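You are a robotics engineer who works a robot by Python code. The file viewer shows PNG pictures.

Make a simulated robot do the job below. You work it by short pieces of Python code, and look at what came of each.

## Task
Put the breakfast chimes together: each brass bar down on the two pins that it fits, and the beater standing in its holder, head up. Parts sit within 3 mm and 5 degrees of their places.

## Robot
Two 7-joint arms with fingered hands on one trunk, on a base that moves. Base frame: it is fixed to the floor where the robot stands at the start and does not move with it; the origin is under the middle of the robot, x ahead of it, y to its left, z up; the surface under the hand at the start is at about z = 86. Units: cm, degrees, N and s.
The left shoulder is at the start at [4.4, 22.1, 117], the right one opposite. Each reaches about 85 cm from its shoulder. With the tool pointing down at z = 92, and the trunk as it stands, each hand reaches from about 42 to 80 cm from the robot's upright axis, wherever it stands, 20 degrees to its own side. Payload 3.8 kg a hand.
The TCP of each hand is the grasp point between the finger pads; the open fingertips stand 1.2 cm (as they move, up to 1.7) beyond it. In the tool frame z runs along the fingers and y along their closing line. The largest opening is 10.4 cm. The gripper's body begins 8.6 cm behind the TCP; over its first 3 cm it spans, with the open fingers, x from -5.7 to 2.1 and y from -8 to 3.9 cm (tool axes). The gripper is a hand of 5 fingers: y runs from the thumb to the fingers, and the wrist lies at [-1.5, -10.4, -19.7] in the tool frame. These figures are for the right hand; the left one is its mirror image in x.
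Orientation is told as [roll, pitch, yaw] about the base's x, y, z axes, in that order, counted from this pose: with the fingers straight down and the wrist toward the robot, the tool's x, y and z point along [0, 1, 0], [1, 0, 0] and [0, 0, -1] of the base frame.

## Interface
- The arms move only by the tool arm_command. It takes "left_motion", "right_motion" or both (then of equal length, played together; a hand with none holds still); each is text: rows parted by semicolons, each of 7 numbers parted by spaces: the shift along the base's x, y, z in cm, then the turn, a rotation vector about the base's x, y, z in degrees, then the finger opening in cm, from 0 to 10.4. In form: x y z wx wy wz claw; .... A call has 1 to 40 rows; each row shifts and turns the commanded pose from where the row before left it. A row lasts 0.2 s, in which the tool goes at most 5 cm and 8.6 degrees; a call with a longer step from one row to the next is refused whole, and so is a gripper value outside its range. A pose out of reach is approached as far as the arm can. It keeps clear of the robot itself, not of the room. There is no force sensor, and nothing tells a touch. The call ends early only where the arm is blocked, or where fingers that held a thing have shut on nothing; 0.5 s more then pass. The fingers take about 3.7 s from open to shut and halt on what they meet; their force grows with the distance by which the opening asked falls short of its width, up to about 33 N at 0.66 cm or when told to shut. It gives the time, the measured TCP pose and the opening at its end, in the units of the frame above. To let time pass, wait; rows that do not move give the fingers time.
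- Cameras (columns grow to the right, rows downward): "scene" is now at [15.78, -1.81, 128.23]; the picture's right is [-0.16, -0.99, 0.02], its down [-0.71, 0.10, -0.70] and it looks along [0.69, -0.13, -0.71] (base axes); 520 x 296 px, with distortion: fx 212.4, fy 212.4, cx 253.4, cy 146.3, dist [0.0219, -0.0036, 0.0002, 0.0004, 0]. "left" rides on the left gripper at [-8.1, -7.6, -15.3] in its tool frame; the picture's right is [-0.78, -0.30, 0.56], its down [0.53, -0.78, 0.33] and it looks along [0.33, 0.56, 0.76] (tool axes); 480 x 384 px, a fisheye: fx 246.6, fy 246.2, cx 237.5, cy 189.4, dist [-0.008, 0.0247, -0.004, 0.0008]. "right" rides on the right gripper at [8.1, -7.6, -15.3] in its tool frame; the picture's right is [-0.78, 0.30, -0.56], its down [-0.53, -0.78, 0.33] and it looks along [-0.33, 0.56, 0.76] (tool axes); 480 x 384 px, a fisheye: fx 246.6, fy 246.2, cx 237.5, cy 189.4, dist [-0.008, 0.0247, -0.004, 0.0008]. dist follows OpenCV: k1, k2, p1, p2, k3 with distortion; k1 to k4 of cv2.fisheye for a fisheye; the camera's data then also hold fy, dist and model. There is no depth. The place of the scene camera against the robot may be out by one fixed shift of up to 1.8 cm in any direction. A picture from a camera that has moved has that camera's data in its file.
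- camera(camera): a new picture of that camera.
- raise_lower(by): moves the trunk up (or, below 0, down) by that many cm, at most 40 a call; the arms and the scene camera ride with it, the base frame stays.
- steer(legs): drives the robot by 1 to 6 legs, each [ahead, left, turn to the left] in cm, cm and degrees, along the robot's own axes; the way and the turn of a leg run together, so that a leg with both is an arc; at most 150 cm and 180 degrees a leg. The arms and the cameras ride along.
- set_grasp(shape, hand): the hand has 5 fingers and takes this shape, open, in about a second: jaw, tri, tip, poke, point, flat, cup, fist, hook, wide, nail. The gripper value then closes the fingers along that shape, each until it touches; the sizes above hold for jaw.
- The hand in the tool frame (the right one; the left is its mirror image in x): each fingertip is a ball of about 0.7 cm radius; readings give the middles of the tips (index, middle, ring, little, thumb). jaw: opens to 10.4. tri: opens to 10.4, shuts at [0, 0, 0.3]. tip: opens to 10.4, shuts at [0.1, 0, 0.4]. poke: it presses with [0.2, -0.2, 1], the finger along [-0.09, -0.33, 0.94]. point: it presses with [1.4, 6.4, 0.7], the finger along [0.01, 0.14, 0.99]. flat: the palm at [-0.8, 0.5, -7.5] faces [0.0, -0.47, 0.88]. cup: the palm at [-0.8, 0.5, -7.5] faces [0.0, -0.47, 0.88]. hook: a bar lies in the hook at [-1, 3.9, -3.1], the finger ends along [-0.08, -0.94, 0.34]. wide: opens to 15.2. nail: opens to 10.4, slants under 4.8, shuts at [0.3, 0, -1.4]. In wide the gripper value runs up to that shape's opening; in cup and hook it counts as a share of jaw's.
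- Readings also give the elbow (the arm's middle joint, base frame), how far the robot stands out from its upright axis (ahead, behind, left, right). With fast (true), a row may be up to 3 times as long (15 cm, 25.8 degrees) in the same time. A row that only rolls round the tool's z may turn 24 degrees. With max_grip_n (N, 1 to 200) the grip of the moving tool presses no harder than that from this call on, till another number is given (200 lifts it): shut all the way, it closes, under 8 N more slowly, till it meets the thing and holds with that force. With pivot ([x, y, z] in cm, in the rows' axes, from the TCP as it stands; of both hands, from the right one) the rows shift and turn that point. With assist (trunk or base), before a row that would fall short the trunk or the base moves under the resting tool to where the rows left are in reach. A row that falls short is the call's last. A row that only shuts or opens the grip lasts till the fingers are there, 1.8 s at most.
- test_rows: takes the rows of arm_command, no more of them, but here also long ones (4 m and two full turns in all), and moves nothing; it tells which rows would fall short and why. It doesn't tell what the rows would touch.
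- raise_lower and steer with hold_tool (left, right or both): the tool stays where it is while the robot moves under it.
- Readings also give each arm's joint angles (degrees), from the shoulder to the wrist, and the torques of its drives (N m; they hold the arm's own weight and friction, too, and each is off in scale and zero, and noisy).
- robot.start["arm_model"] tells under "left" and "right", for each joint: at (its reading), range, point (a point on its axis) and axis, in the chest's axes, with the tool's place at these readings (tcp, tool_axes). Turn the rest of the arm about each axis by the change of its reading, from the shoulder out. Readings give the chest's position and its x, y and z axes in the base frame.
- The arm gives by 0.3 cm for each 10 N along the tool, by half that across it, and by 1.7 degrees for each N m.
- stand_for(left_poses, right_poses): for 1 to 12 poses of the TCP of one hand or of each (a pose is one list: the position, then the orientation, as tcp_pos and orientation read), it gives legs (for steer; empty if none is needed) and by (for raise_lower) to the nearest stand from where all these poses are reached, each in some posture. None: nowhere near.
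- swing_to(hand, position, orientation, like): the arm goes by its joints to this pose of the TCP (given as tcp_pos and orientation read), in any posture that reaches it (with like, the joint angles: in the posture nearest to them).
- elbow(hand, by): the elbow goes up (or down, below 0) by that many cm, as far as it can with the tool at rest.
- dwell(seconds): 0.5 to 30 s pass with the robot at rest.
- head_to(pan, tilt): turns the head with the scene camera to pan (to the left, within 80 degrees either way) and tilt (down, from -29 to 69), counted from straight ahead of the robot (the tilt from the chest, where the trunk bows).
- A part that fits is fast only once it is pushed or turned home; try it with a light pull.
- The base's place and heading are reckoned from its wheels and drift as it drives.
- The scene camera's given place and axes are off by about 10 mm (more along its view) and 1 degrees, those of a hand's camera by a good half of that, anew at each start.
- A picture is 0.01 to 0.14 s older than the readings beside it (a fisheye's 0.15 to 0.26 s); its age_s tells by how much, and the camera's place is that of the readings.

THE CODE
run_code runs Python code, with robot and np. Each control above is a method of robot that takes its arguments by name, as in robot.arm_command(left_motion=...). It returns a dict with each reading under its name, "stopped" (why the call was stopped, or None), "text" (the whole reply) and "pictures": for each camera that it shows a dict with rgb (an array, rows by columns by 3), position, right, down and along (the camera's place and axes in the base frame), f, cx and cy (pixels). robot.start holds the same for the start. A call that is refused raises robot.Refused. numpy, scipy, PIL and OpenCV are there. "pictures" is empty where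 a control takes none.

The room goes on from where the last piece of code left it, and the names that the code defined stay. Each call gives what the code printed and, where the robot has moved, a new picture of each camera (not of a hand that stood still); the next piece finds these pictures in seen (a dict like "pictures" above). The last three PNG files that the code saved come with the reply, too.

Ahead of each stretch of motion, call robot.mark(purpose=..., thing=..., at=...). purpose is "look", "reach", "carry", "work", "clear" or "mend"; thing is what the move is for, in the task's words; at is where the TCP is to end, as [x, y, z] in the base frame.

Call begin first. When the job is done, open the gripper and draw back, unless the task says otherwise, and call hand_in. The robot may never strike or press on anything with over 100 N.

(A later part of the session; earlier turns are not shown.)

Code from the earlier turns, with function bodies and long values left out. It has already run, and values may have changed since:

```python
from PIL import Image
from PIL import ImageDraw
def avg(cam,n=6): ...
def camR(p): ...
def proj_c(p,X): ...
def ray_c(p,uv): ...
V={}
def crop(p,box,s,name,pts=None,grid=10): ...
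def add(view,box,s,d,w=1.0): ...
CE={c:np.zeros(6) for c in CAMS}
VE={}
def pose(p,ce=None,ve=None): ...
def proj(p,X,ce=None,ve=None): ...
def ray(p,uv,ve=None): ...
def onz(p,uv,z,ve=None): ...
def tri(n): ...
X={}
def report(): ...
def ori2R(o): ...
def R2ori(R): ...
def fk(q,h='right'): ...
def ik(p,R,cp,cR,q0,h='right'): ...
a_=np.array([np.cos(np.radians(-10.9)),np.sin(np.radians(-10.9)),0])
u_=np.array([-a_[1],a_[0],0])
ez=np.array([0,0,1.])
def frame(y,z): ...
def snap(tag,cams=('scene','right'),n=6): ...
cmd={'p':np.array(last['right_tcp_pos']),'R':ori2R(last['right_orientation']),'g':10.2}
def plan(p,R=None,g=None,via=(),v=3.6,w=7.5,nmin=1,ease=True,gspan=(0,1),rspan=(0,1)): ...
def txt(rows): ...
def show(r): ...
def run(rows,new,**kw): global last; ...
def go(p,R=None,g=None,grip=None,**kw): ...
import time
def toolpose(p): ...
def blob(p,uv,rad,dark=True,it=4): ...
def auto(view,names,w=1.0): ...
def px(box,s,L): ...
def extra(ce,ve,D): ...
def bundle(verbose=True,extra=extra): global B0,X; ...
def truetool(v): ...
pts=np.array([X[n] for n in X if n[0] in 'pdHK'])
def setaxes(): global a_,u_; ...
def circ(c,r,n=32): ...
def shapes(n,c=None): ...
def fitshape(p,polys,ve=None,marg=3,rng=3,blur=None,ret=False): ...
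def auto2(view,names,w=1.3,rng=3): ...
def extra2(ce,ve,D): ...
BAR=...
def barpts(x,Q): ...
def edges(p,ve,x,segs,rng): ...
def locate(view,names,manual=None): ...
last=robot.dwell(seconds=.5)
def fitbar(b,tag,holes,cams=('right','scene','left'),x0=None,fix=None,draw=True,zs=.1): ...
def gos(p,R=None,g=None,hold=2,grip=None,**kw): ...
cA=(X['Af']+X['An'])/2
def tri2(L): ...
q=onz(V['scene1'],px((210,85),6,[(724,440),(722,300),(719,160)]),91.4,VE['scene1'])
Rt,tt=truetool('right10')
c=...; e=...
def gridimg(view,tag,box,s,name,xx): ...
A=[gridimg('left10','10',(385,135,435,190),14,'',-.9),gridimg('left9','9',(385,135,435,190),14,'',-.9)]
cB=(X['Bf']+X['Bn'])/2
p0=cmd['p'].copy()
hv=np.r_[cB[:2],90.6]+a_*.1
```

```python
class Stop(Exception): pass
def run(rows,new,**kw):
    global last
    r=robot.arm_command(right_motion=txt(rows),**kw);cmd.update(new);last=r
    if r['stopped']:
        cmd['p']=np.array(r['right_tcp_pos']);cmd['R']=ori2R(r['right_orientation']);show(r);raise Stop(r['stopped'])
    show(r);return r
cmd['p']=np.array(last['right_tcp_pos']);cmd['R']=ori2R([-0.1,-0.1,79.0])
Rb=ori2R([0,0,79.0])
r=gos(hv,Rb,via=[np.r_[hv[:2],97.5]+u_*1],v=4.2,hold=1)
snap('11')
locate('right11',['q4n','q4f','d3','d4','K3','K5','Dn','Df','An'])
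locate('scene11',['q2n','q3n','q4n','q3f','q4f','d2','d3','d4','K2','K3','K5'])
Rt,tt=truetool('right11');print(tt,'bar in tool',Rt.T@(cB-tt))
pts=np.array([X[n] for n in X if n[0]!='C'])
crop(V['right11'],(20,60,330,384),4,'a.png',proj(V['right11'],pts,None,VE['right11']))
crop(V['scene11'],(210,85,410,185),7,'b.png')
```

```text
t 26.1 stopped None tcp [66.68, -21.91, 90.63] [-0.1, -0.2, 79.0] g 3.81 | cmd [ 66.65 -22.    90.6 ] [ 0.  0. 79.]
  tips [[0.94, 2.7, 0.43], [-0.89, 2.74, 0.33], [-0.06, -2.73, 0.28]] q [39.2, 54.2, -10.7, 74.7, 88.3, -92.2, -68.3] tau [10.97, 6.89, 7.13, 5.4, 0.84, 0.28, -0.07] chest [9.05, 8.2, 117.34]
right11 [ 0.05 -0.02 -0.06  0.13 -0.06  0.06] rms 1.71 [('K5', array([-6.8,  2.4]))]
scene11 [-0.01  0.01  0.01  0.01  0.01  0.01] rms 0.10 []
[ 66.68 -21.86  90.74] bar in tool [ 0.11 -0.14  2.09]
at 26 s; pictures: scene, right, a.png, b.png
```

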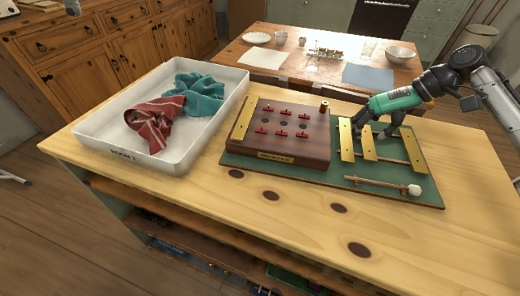

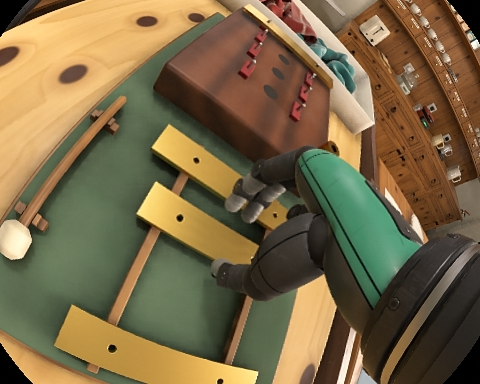

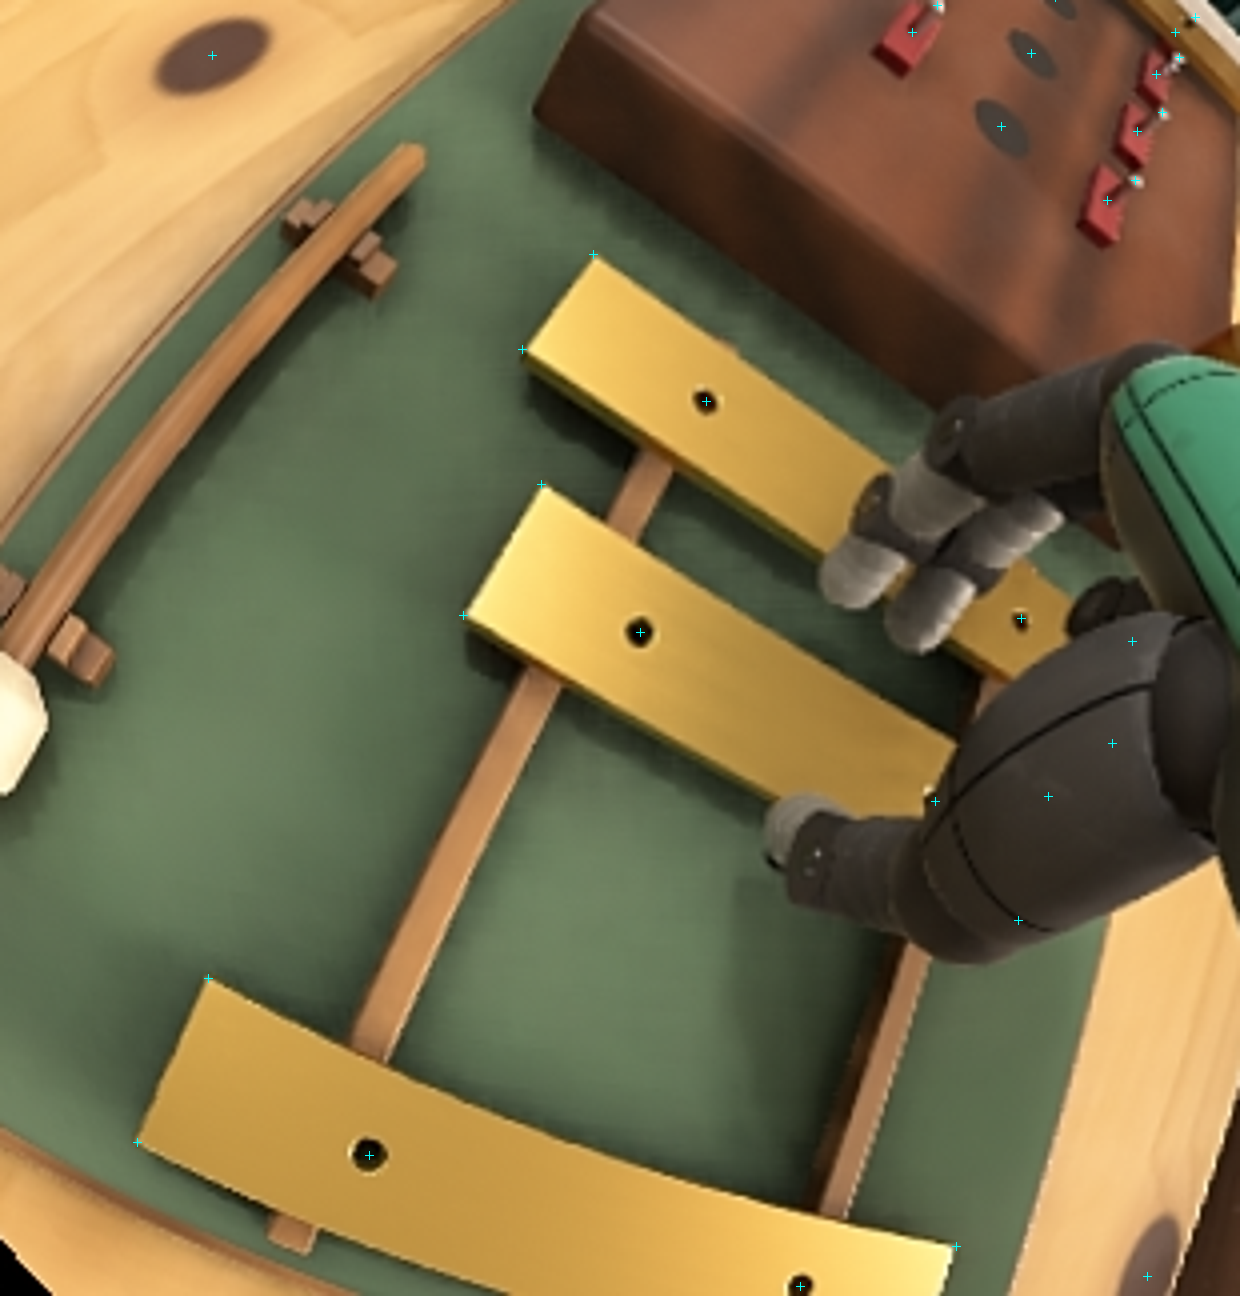

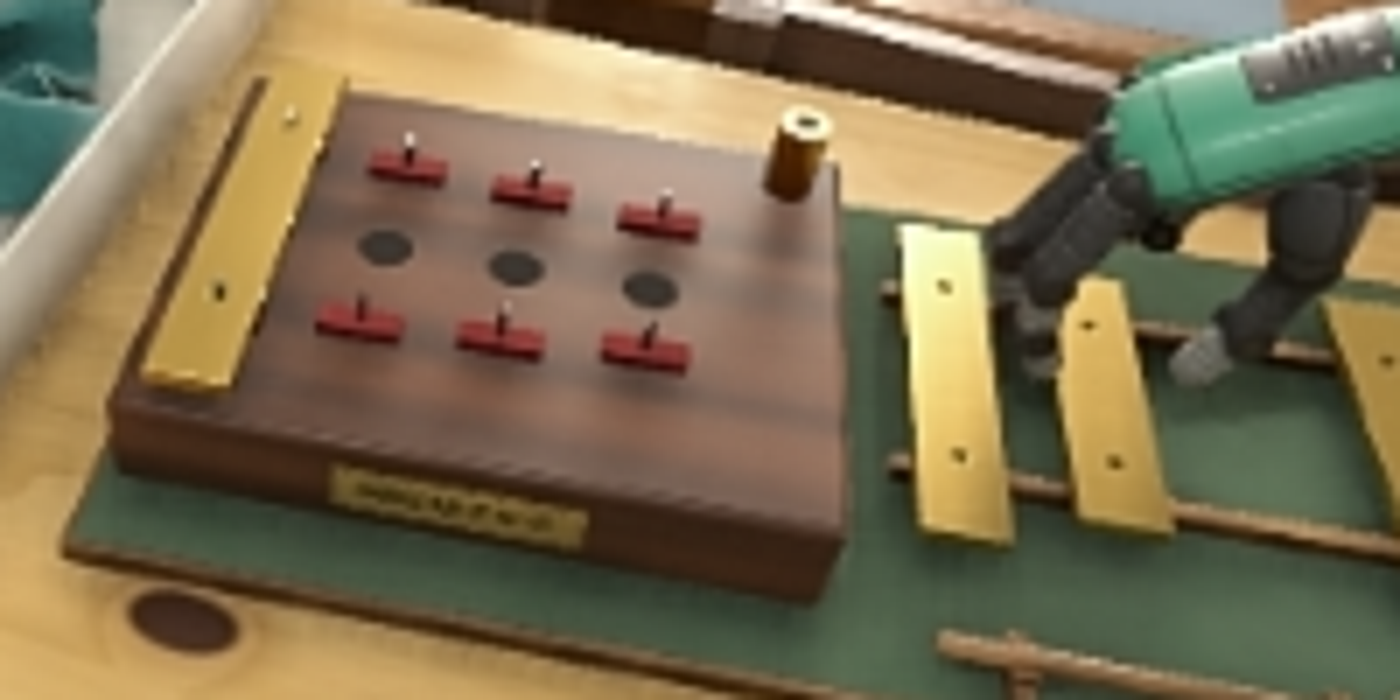

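```python
r=go(cmd['p']+[0,0,-1.92]-u_*0.15-a_*.05,nmin=4)
r=run(np.array([[0,0,0,0,0,0,2.2]]),{'g':2.2},max_grip_n=20)
assert 2.4<r['right_grip_width']<3.0
tgt=(X['q4f']+X['q4n'])/2+a_*.2
robot.mark(purpose='carry',thing='shortest brass bar',at=[round(tgt[0],1),round(tgt[1],1),92.8])
p0=cmd['p'].copy()
rows,new=plan(np.r_[tgt[:2],94.6],via=[np.r_[p0[:2],97.2],np.r_[tgt[:2],97.4]-u_*8-a_*.8,np.r_[tgt[:2],97.2]-a_*.3],v=2.6)
print(np.c_[(p0+np.cumsum(rows[:,:3],0)-tgt)@np.array([a_,u_]).T,p0[2]+np.cumsum(rows[:,2])].T)
r=run(np.r_[rows,[[0,0,0,0,0,0,2.2]]*2],new)
snap('12')
locate('right12',['q2n','q3n','d2','K3'])
locate('scene12',['q2n','q3n','q2f','d2','K2','K3','K5'])
```

```text
t 27.2 stopped None tcp [66.59, -21.99, 88.74] [-0.2, -0.2, 78.9] g 3.81 | cmd [ 66.57 -22.14  88.68] [ 0.  0. 79.]
  tips [[0.94, 2.7, 0.43], [-0.88, 2.63, 0.39], [-0.06, -2.73, 0.28]] q [37.0, 53.7, -10.4, 74.0, 88.1, -90.4, -70.1] tau [9.68, 6.39, 5.92, 5.07, 0.63, 0.11, -0.08] chest [9.03, 8.21, 117.34]
t 28.5 stopped None tcp [66.55, -22.26, 88.64] [-0.2, -0.2, 79.0] g 2.61 | cmd [ 66.57 -22.14  88.68] [ 0.  0. 79.]
  tips [[0.83, 2.0, 0.35], [-0.95, 1.99, 0.37], [0.01, -2.2, 0.28]] q [37.0, 53.7, -10.5, 73.8, 88.0, -90.4, -70.3] tau [11.55, 7.17, 7.05, 5.2, 0.7, 0.3, -0.01] chest [9.04, 8.22, 117.34]
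[[  1.88   1.88   1.87   1.78   1.41   0.81   0.18  -0.3   -0.55  -0.57  -0.43  -0.28  -0.11   0.  ]
 [-17.92 -17.92 -17.88 -17.55 -16.19 -13.95 -11.51  -9.03  -6.6   -4.3   -2.25  -0.57  -0.01  -0.  ]
 [ 89.6   90.98  92.75  94.78  96.53  97.23  97.33  97.35  97.34  97.31  97.17  96.69  95.52  94.6 ]]
t 30.0 stopped stopped in row 5 (right hand): the held thing left the tool; the commanded pose is now the measured one tcp [66.6, -21.44, 95.05] [-0.2, -0.1, 79.0] g 2.15 | cmd [ 66.6  -21.44  95.05] [-0.2 -0.1 79. ]
  tips [[0.9, 1.84, 0.37], [-0.8, 1.79, 0.41], [-0.02, -1.94, 0.3]] q [43.7, 56.1, -11.8, 77.1, 90.2, -95.3, -63.7] tau [12.03, 5.82, 6.69, 4.64, 0.69, 0.19, -0.06] chest [9.01, 8.15, 117.4]
Traceback (most recent call last):
  File "code31", line 10, in <module>
    r=run(np.r_[rows,[[0,0,0,0,0,0,2.2]]*2],new)
  File "code30", line 7, in run
    cmd['p']=np.array(r['right_tcp_pos']);cmd['R']=ori2R(r['right_orientation']);show(r);raise Stop(r['stopped'])
                                                                                         ^^^^^^^^^^^^^^^^^^^^^^^^
Stop: stopped in row 5 (right hand): the held thing left the tool; the commanded pose is now the measured one
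at 30 s; pictures: scene, right
```

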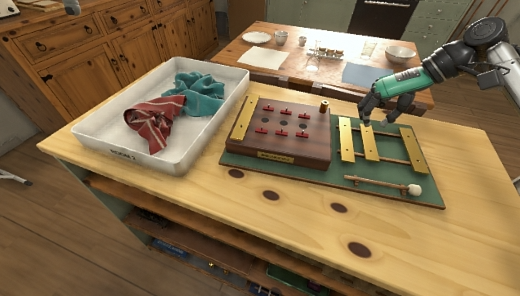

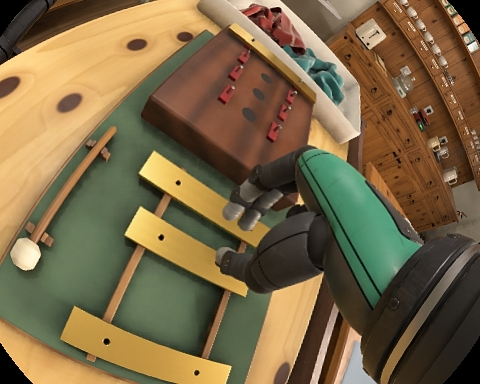

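```python
snap('12')
locate('right12',['q4n','q4f','q3n','q3f','d3','d4','K3','K2','Dn','Df','An'])
locate('scene12',['q2n','q3n','q4n','q3f','q4f','d2','d3','d4','K2','K3','K5'])
pts=np.array([X[n] for n in X if n[0]!='C'])
Rt,tt=truetool('right12');tp=np.array(last['right_fingertips'])[[0,1,4]]@Rt.T+tt
crop(V['right12'],(100,130,300,320),6,'a.png',proj(V['right12'],np.r_[pts,tp],None,VE['right12']))
crop(V['scene12'],(325,75,435,175),10,'b.png',proj(V['scene12'],np.r_[pts,tp],None,VE['scene12']))
ims=[]
for k in ['right4','right5','right9']:
    ims.append(np.array(Image.fromarray(V[k]['rgb']).crop((205,180,270,285)).resize((65*7,105*7),Image.BICUBIC)))
Image.fromarray(np.hstack(ims)).save('c.png')
```

```text
right12 [-0.05 -0.06 -0.03  0.05 -0.03 -0.02] rms 0.13 []
scene12 [-0.01  0.    0.01  0.01  0.01  0.01] rms 0.11 []
at 30 s; pictures: a.png, b.png, c.png
```

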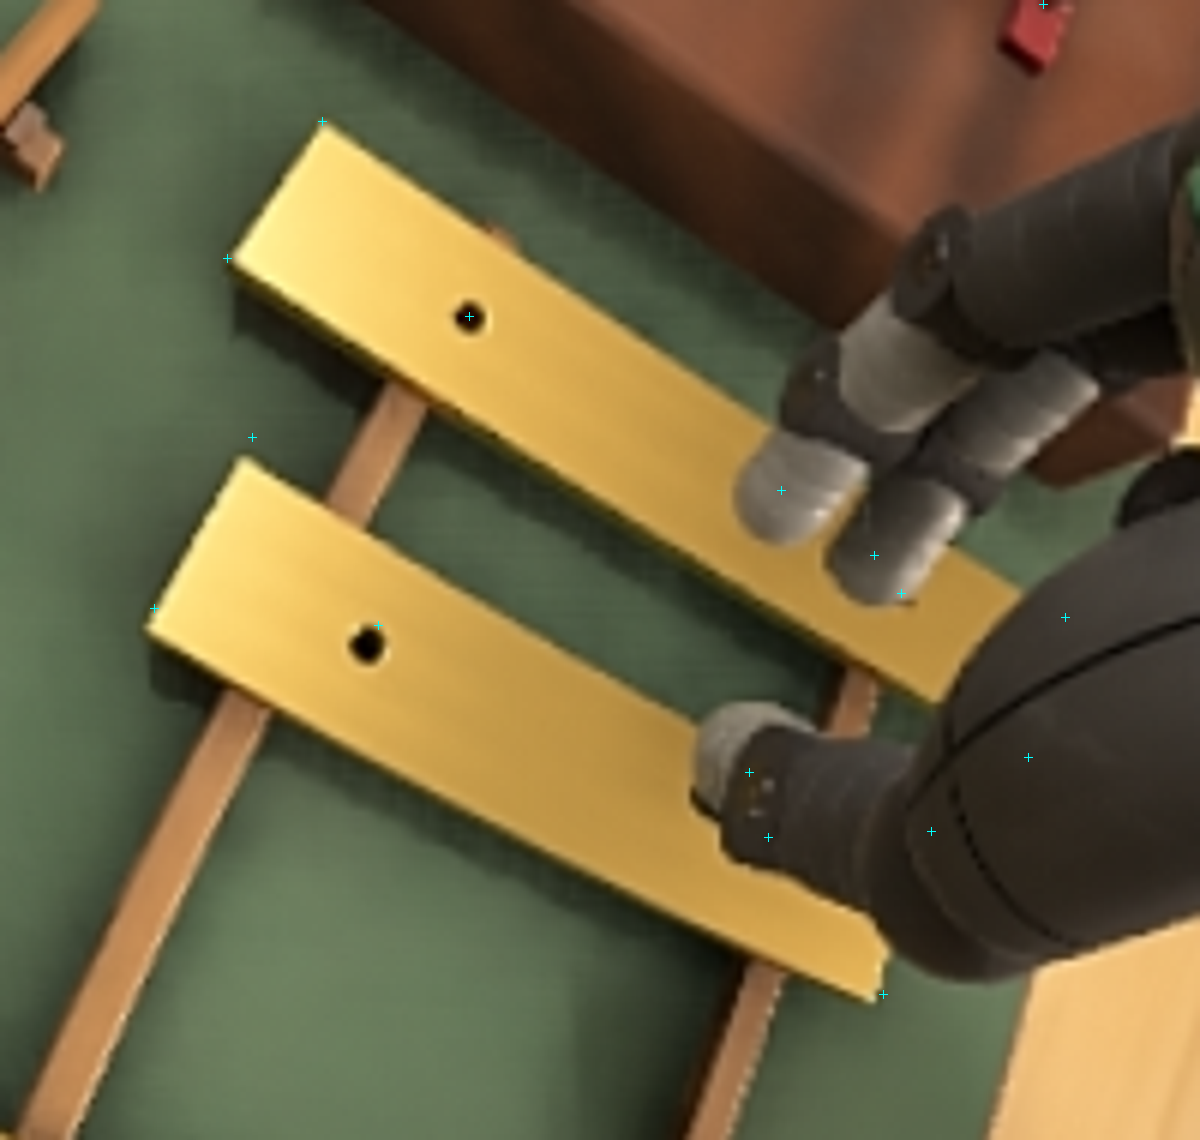

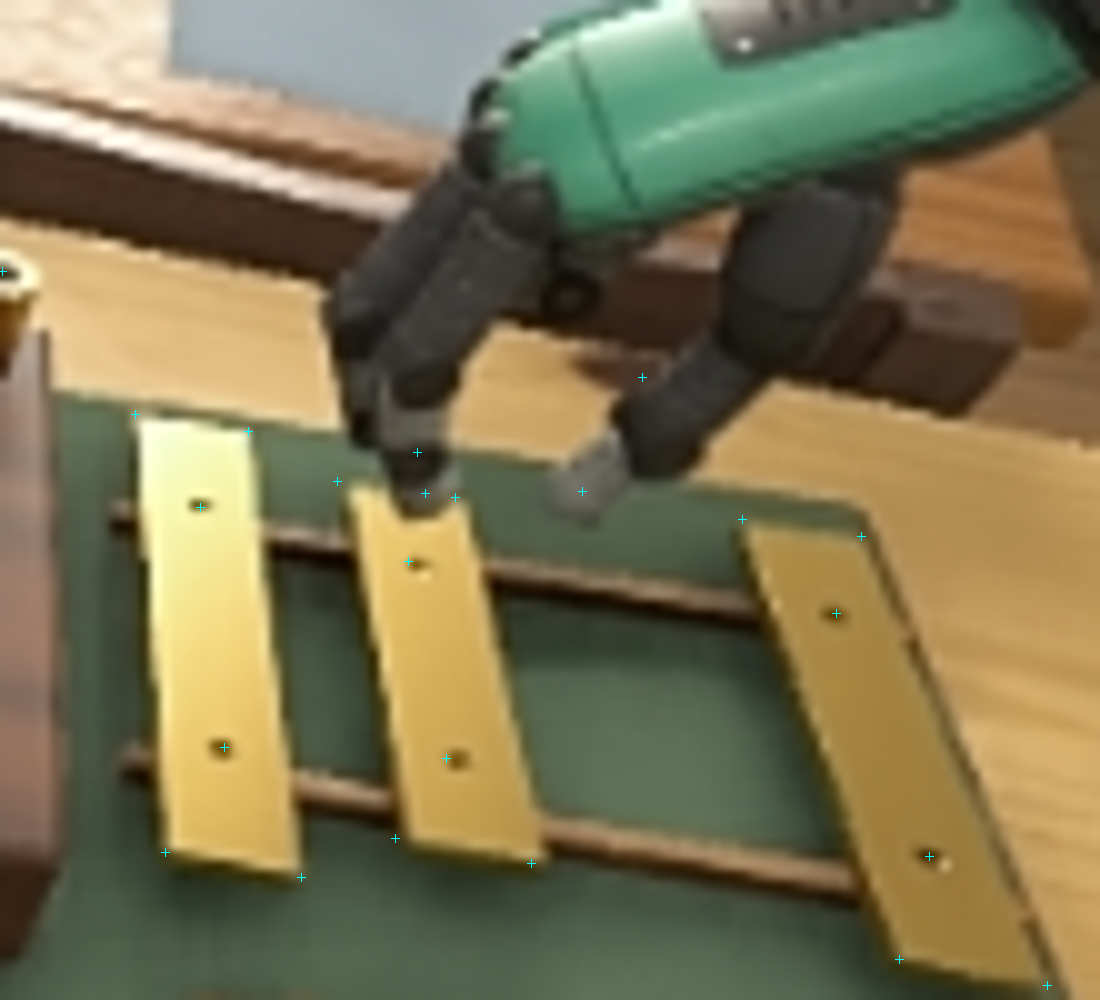

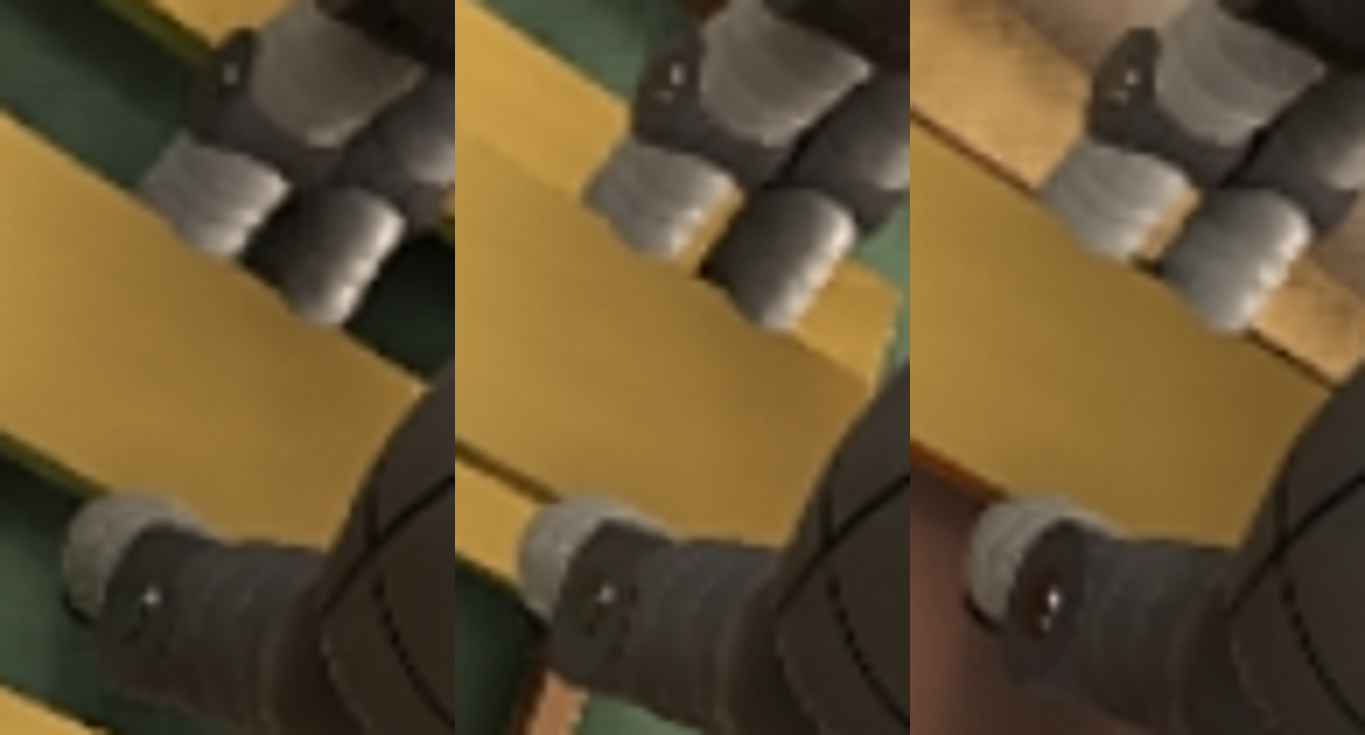

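```python
bn=onz(V['right12'],px((100,130),6,(367,645)),88.63,VE['right12'])[0]
ed=onz(V['right12'],px((100,130),6,[(146,627),(874,1003)]),88.63,VE['right12']);d=ed[1]-ed[0];d/=np.linalg.norm(d)
cB=bn+d*BAR['B']['h'];print(cB,np.degrees(np.arctan2(d[1],d[0])))
robot.mark(purpose='mend',thing='shortest brass bar',at=[round(cB[0],1),round(cB[1],1),88.5])
r=gos(np.r_[cB[:2],90.4]+a_*.05,Rb,g=3.9,nmin=5,gspan=(0,.4),hold=1)
snap('13')
locate('right13',['q4n','q4f','d3','d4','K3','Dn','An'])
Rt,tt=truetool('right13');o=Rt.T@(cB-tt);print(tt,'bar in tool',o)
assert r['right_grip_width']>3.6
r=go(cmd['p']+(cB-tt)*[1,1,0]+a_*.03+ez*(88.5-90.4),nmin=4)
r=run(np.array([[0,0,0,0,0,0,1.8],[0,0,0,0,0,0,1.8]]),{'g':1.8},max_grip_n=25)
snap('14')
r=gos(cmd['p']+ez*1.2,nmin=4,hold=0)
snap('15')
ims=[np.array(Image.fromarray(V[k]['rgb']).crop((110,150,300,310)).resize((190*4,160*4),Image.BICUBIC)) for k in ['right14','right15']]
Image.fromarray(np.hstack(ims)).save('a.png')
```

```text
[ 66.44 -22.36  88.63] -11.235183639121896
t 31.6 stopped None tcp [66.48, -22.15, 90.42] [-0.2, -0.1, 79.0] g 3.91 | cmd [ 66.49 -22.37  90.4 ] [ 0.  0. 79.]
  tips [[0.89, 2.58, 0.43], [-0.77, 2.64, 0.32], [0.04, -2.78, 0.24]] q [38.5, 55.3, -11.3, 75.0, 89.5, -91.3, -68.6] tau [11.77, 6.35, 6.9, 4.75, 0.75, 0.25, -0.06] chest [9.02, 8.16, 117.4]
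right13 [-0.03 -0.07 -0.01  0.05 -0.03  0.01] rms 0.15 []
[ 66.48 -22.12  90.48] bar in tool [-0.01 -0.24  1.85]
t 33.0 stopped None tcp [66.49, -22.42, 88.63] [-0.2, -0.2, 79.0] g 3.91 | cmd [ 66.49 -22.61  88.5 ] [ 0.  0. 79.]
  tips [[0.89, 2.58, 0.43], [-0.82, 2.5, 0.43], [0.04, -2.78, 0.24]] q [37.0, 54.7, -11.2, 73.7, 89.2, -89.9, -70.6] tau [10.15, 6.24, 6.53, 5.24, 0.74, 0.23, 0.01] chest [8.99, 8.15, 117.4]
t 34.3 stopped None tcp [66.43, -22.4, 88.46] [-0.2, -0.2, 79.0] g 2.58 | cmd [ 66.49 -22.61  88.5 ] [ 0.  0. 79.]
  tips [[0.88, 2.09, 0.43], [-0.89, 2.15, 0.34], [0.06, -1.97, 0.18]] q [37.0, 54.6, -11.3, 73.7, 89.1, -89.8, -70.6] tau [11.86, 6.87, 7.27, 5.11, 0.85, 0.16, -0.01] chest [9.03, 8.15, 117.4]
Traceback (most recent call last):
  File "code33", line 14, in <module>
    r=gos(cmd['p']+ez*1.2,nmin=4,hold=0)
  File "code24", line 3, in gos
    rows,new=plan(p,R,g,**kw);rows=np.r_[rows,[[0,0,0,0,0,0,new['g']]]*hold]
                                   ~~~~~^^^^^^^^^^^^^^^^^^^^^^^^^^^^^^^^^^^^
ValueError: all the input arrays must have same number of dimensions, but the array at index 0 has 2 dimension(s) and the array at index 1 has 1 dimension(s)
at 34 s; pictures: scene, right
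```

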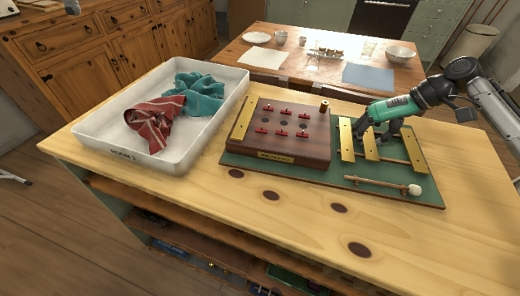

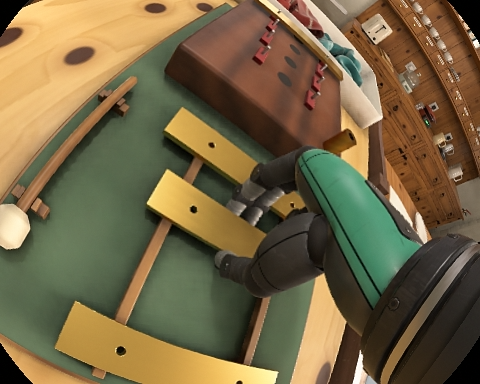

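```python
robot.mark(purpose='carry',thing='shortest brass bar',at=[round(tgt[0],1),round(tgt[1],1),92.8])
def lift(dz=(.15,.25,.4,.6,.8)):
    return run(np.array([[0,0,z,0,0,0,cmd['g']] for z in dz]),{'p':cmd['p']+ez*sum(dz)})
snap('14')
r=lift()
snap('15')
def pairimg(ks,name='a.png',box=(110,150,300,310),s=4):
    ims=[np.array(Image.fromarray(V[k]['rgb']).crop(box).resize(((box[2]-box[0])*s,(box[3]-box[1])*s),Image.BICUBIC)) for k in ks]
    Image.fromarray(np.hstack(ims)).save(name)
pairimg(['right14','right15'])
print(blob(V['right14'],(193,209),7),blob(V['right15'],(193,209),7))
```

```text
t 35.7 stopped None tcp [66.51, -22.56, 90.66] [-0.2, -0.1, 79.0] g 2.53 | cmd [ 66.49 -22.61  90.7 ] [ 0.  0. 79.]
  tips [[0.88, 2.09, 0.43], [-0.89, 2.15, 0.41], [0.06, -1.97, 0.18]] q [38.8, 55.4, -11.0, 74.6, 89.5, -91.9, -68.9] tau [12.55, 6.7, 7.62, 5.11, 1.05, 0.25, 0.0] chest [9.04, 8.15, 117.4]
[193.22 209.1 ] [192.67 209.66]
at 36 s; pictures: scene, right, a.png
```

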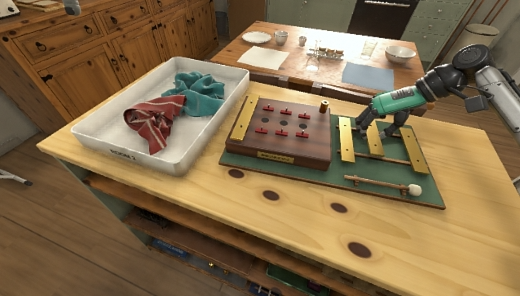

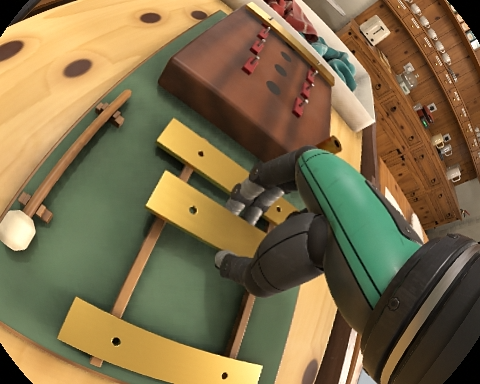

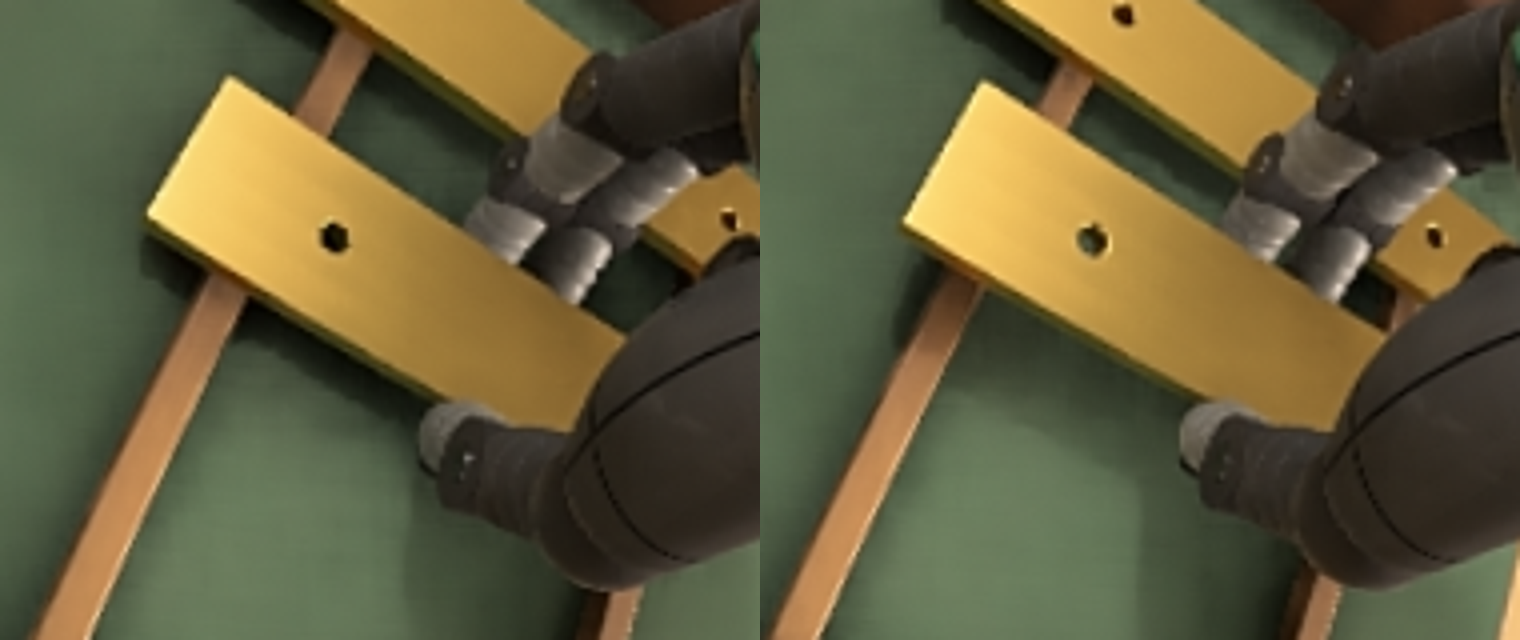

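```python
p0=cmd['p'].copy()
r=gos(np.r_[tgt[:2],94.55],via=[np.r_[p0[:2],97.0]+u_*1,np.r_[tgt[:2],97.2]-u_*8-a_*.8,np.r_[tgt[:2],97.0]-a_*.3],v=2.0)
snap('16')
pts=np.array([X[n] for n in X if n[0] in 'pqdHK'])
crop(V['right16'],(0,0,480,384),3,'a.png',proj(V['right16'],pts))
crop(V['scene16'],(230,70,360,170),9,'b.png',proj(V['scene16'],pts))
```

```text
t 39.5 stopped None tcp [68.26, -4.12, 94.42] [-0.1, -0.1, 78.9] g 2.53 | cmd [68.23 -4.2  94.55] [ 0.  0. 79.]
  tips [[0.88, 2.09, 0.43], [-0.87, 2.06, 0.24], [0.08, -1.98, 0.26]] q [52.0, 40.0, -23.6, 83.6, 78.3, -89.3, -46.4] tau [14.94, 2.94, 7.49, 6.49, 0.84, 0.49, -0.01] chest [9.05, 8.16, 117.4]
at 40 s; pictures: scene, right, a.png, b.png
```

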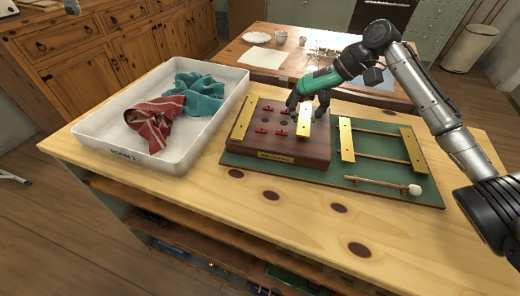

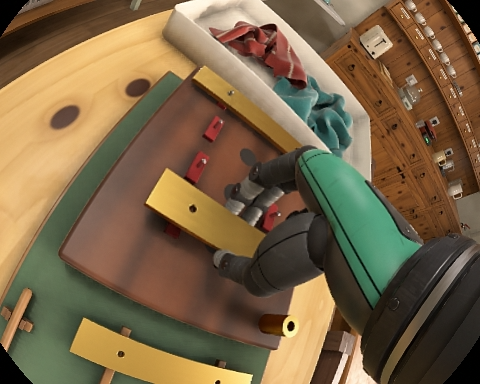

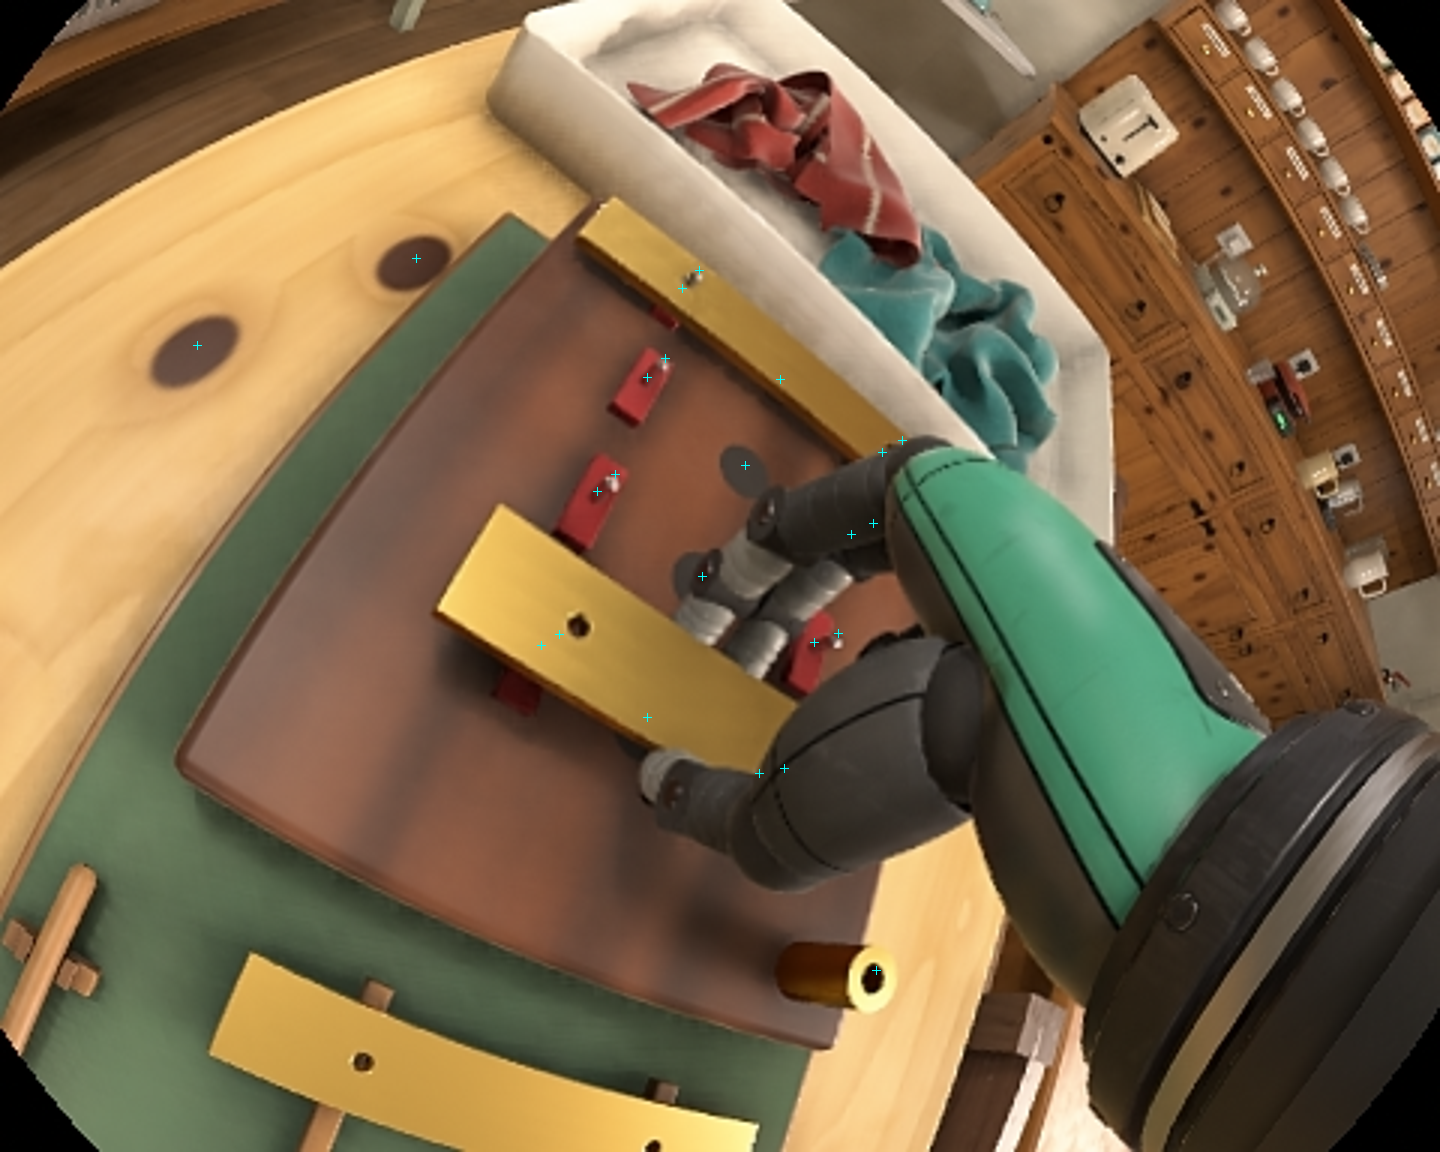

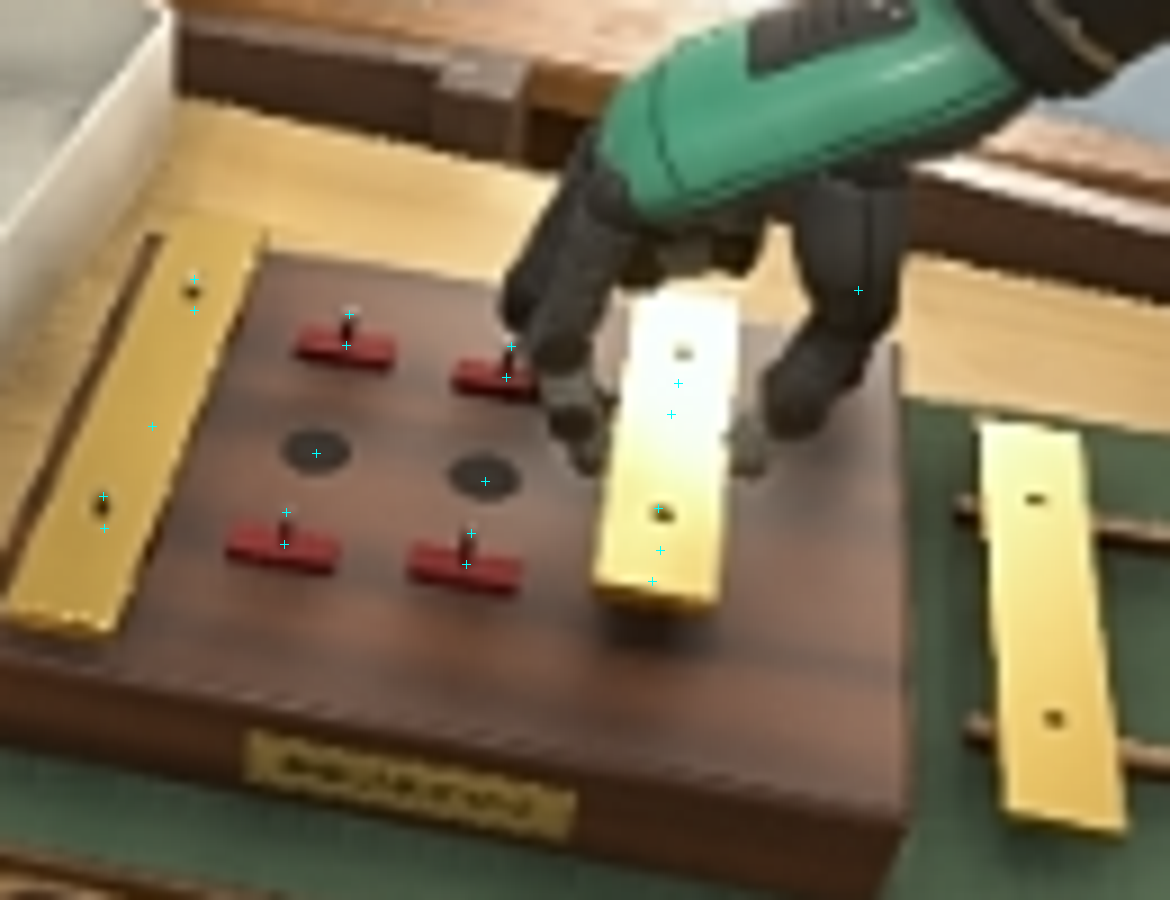

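```python
_sh=shapes
def shapes(n,c=None):
    if n=='H':
        c=X['H'];return [np.r_[circ(c,1.03),circ(c-[0,0,3.1],1.03)],circ(c,1.03),circ(c,.45)]
    return _sh(n,c)
LR=['q2n','q3n','K1','K2','An','H'];LS=['q2n','q3n','q2f','d2','d3','An','Af','K2','K3','K5']
locate('right16',LR);locate('scene16',LS)
add('right16',(0,0),3,dict(p3f=(836,640),p3n=(613,484),p2n=(663,364)),.4)
t0=time.time();sd=bundle(False,extra2);setaxes();print(time.time()-t0,X['H'],CE['right'])
locate('right16',LR);locate('scene16',LS)
BAR['B']['off']=np.array([0,0,-.08])
xb,en,ef=fitbar('B','16',[('right','n'),('scene','n'),('scene','f')],cams=('right','scene'))
```

```text
right16 [ 0.02 -0.03  0.    0.09 -0.21 -0.02] rms 3.43 [('K1', array([-8.6, -8.2])), ('H', array([-0. , -0.8]))]
scene16 [-0.02  0.02  0.01  0.01 -0.   -0.01] rms 0.12 []
6.278985261917114 [ 74.89 -10.64  94.85] [-0.28  0.25  0.03  0.2  -0.14 -0.29]
right16 [ 0.02 -0.02  0.02  0.08 -0.17 -0.01] rms 3.43 [('K1', array([-8.6, -8.2]))]
scene16 [-0.02  0.01  0.01  0.   -0.01 -0.01] rms 0.11 []
bar [68.1  -4.1  94.53  1.77  1.26 -0.19 -0.03  0.25  0.18  0.5 ] +- [0.02 0.02 0.04 1.23 0.48 0.25] 
 in tool [ 0.09  0.02 -0.08] tool [68.18 -4.13 94.46] [ 0.01 -0.01 79.01] {'right': 61, 'scene': 26}
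 hole res [('right', array([-0.03,  0.05])), ('scene', array([0.02, 0.04])), ('scene', array([0.14, 0.16]))]
 hole minus pin foot (along, left, up): near [0.02 0.12 2.45] far [0.04 0.08 2.28]
at 40 s; pictures: a.png, b.png
```

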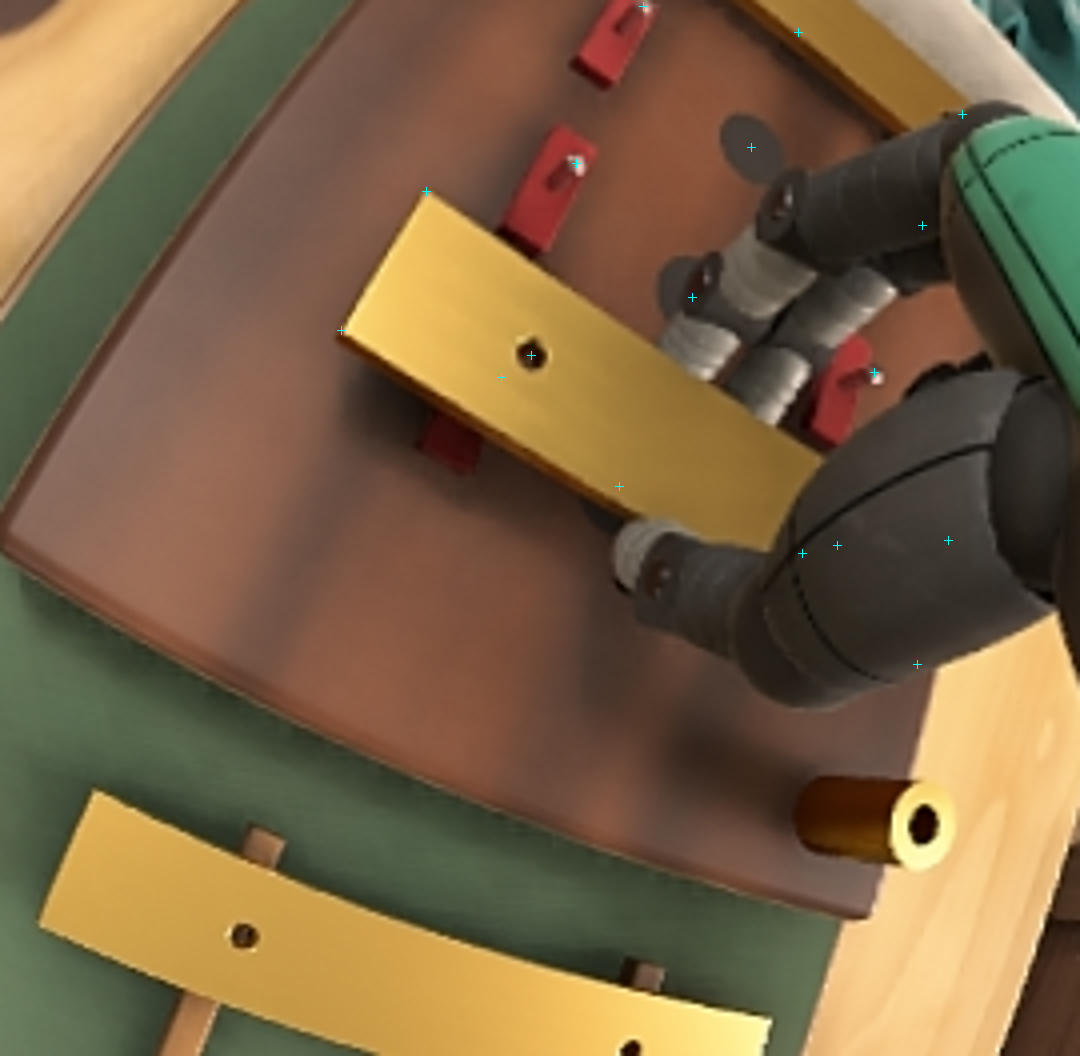

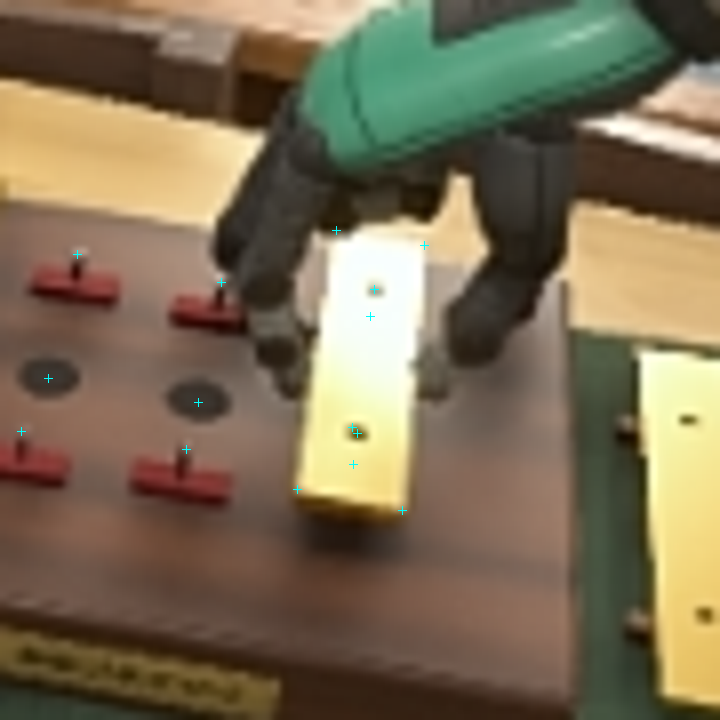

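```python
p1=cmd['p']+a_*.03-u_*.13
r=gos(p1-ez*1.3,via=[p1-ez*.05],v=.3,ease=False,hold=1)
snap('17')
LR=['q2n','q3n','K2','An','H']
locate('right17',LR);locate('scene17',LS)
xb,en,ef=fitbar('B','17',[('right','n')],cams=('right','scene'),draw=False)
pairimg(['right16','right17']);crop(V['scene17'],(265,80,345,160),10,'b.png')
```

```text
t 40.8 stopped None tcp [68.23, -4.21, 93.19] [-0.2, -0.1, 79.0] g 2.5 | cmd [68.24 -4.33 93.25] [ 0.  0. 79.]
  tips [[0.88, 2.09, 0.43], [-0.87, 2.06, 0.24], [0.06, -2.16, 0.35]] q [50.7, 40.0, -23.6, 83.4, 78.1, -88.2, -47.4] tau [14.95, 3.21, 7.57, 6.27, 0.86, 0.54, -0.02] chest [9.05, 8.16, 117.39]
right17 [-0.01 -0.03 -0.05  0.14 -0.2   0.06] rms 0.19 []
scene17 [-0.02  0.01  0.    0.   -0.   -0.02] rms 0.11 []
bar [68.09 -4.21 93.53  1.28  1.07 -0.1  -0.03  0.27  0.22  0.5 ] +- [0.02 0.03 0.06 1.22 0.7  0.36] 
 in tool [ 0.09 -0.02 -0.14] tool [68.18 -4.21 93.4 ] [-0.05  0.08 79.03] {'right': 61, 'scene': 26}
 hole res [('right', array([ 0.01, -0.02]))]
 hole minus pin foot (along, left, up): near [0.04 0.   1.44] far [ 0.05 -0.03  1.3 ]
at 41 s; pictures: scene, right, a.png, b.png
```

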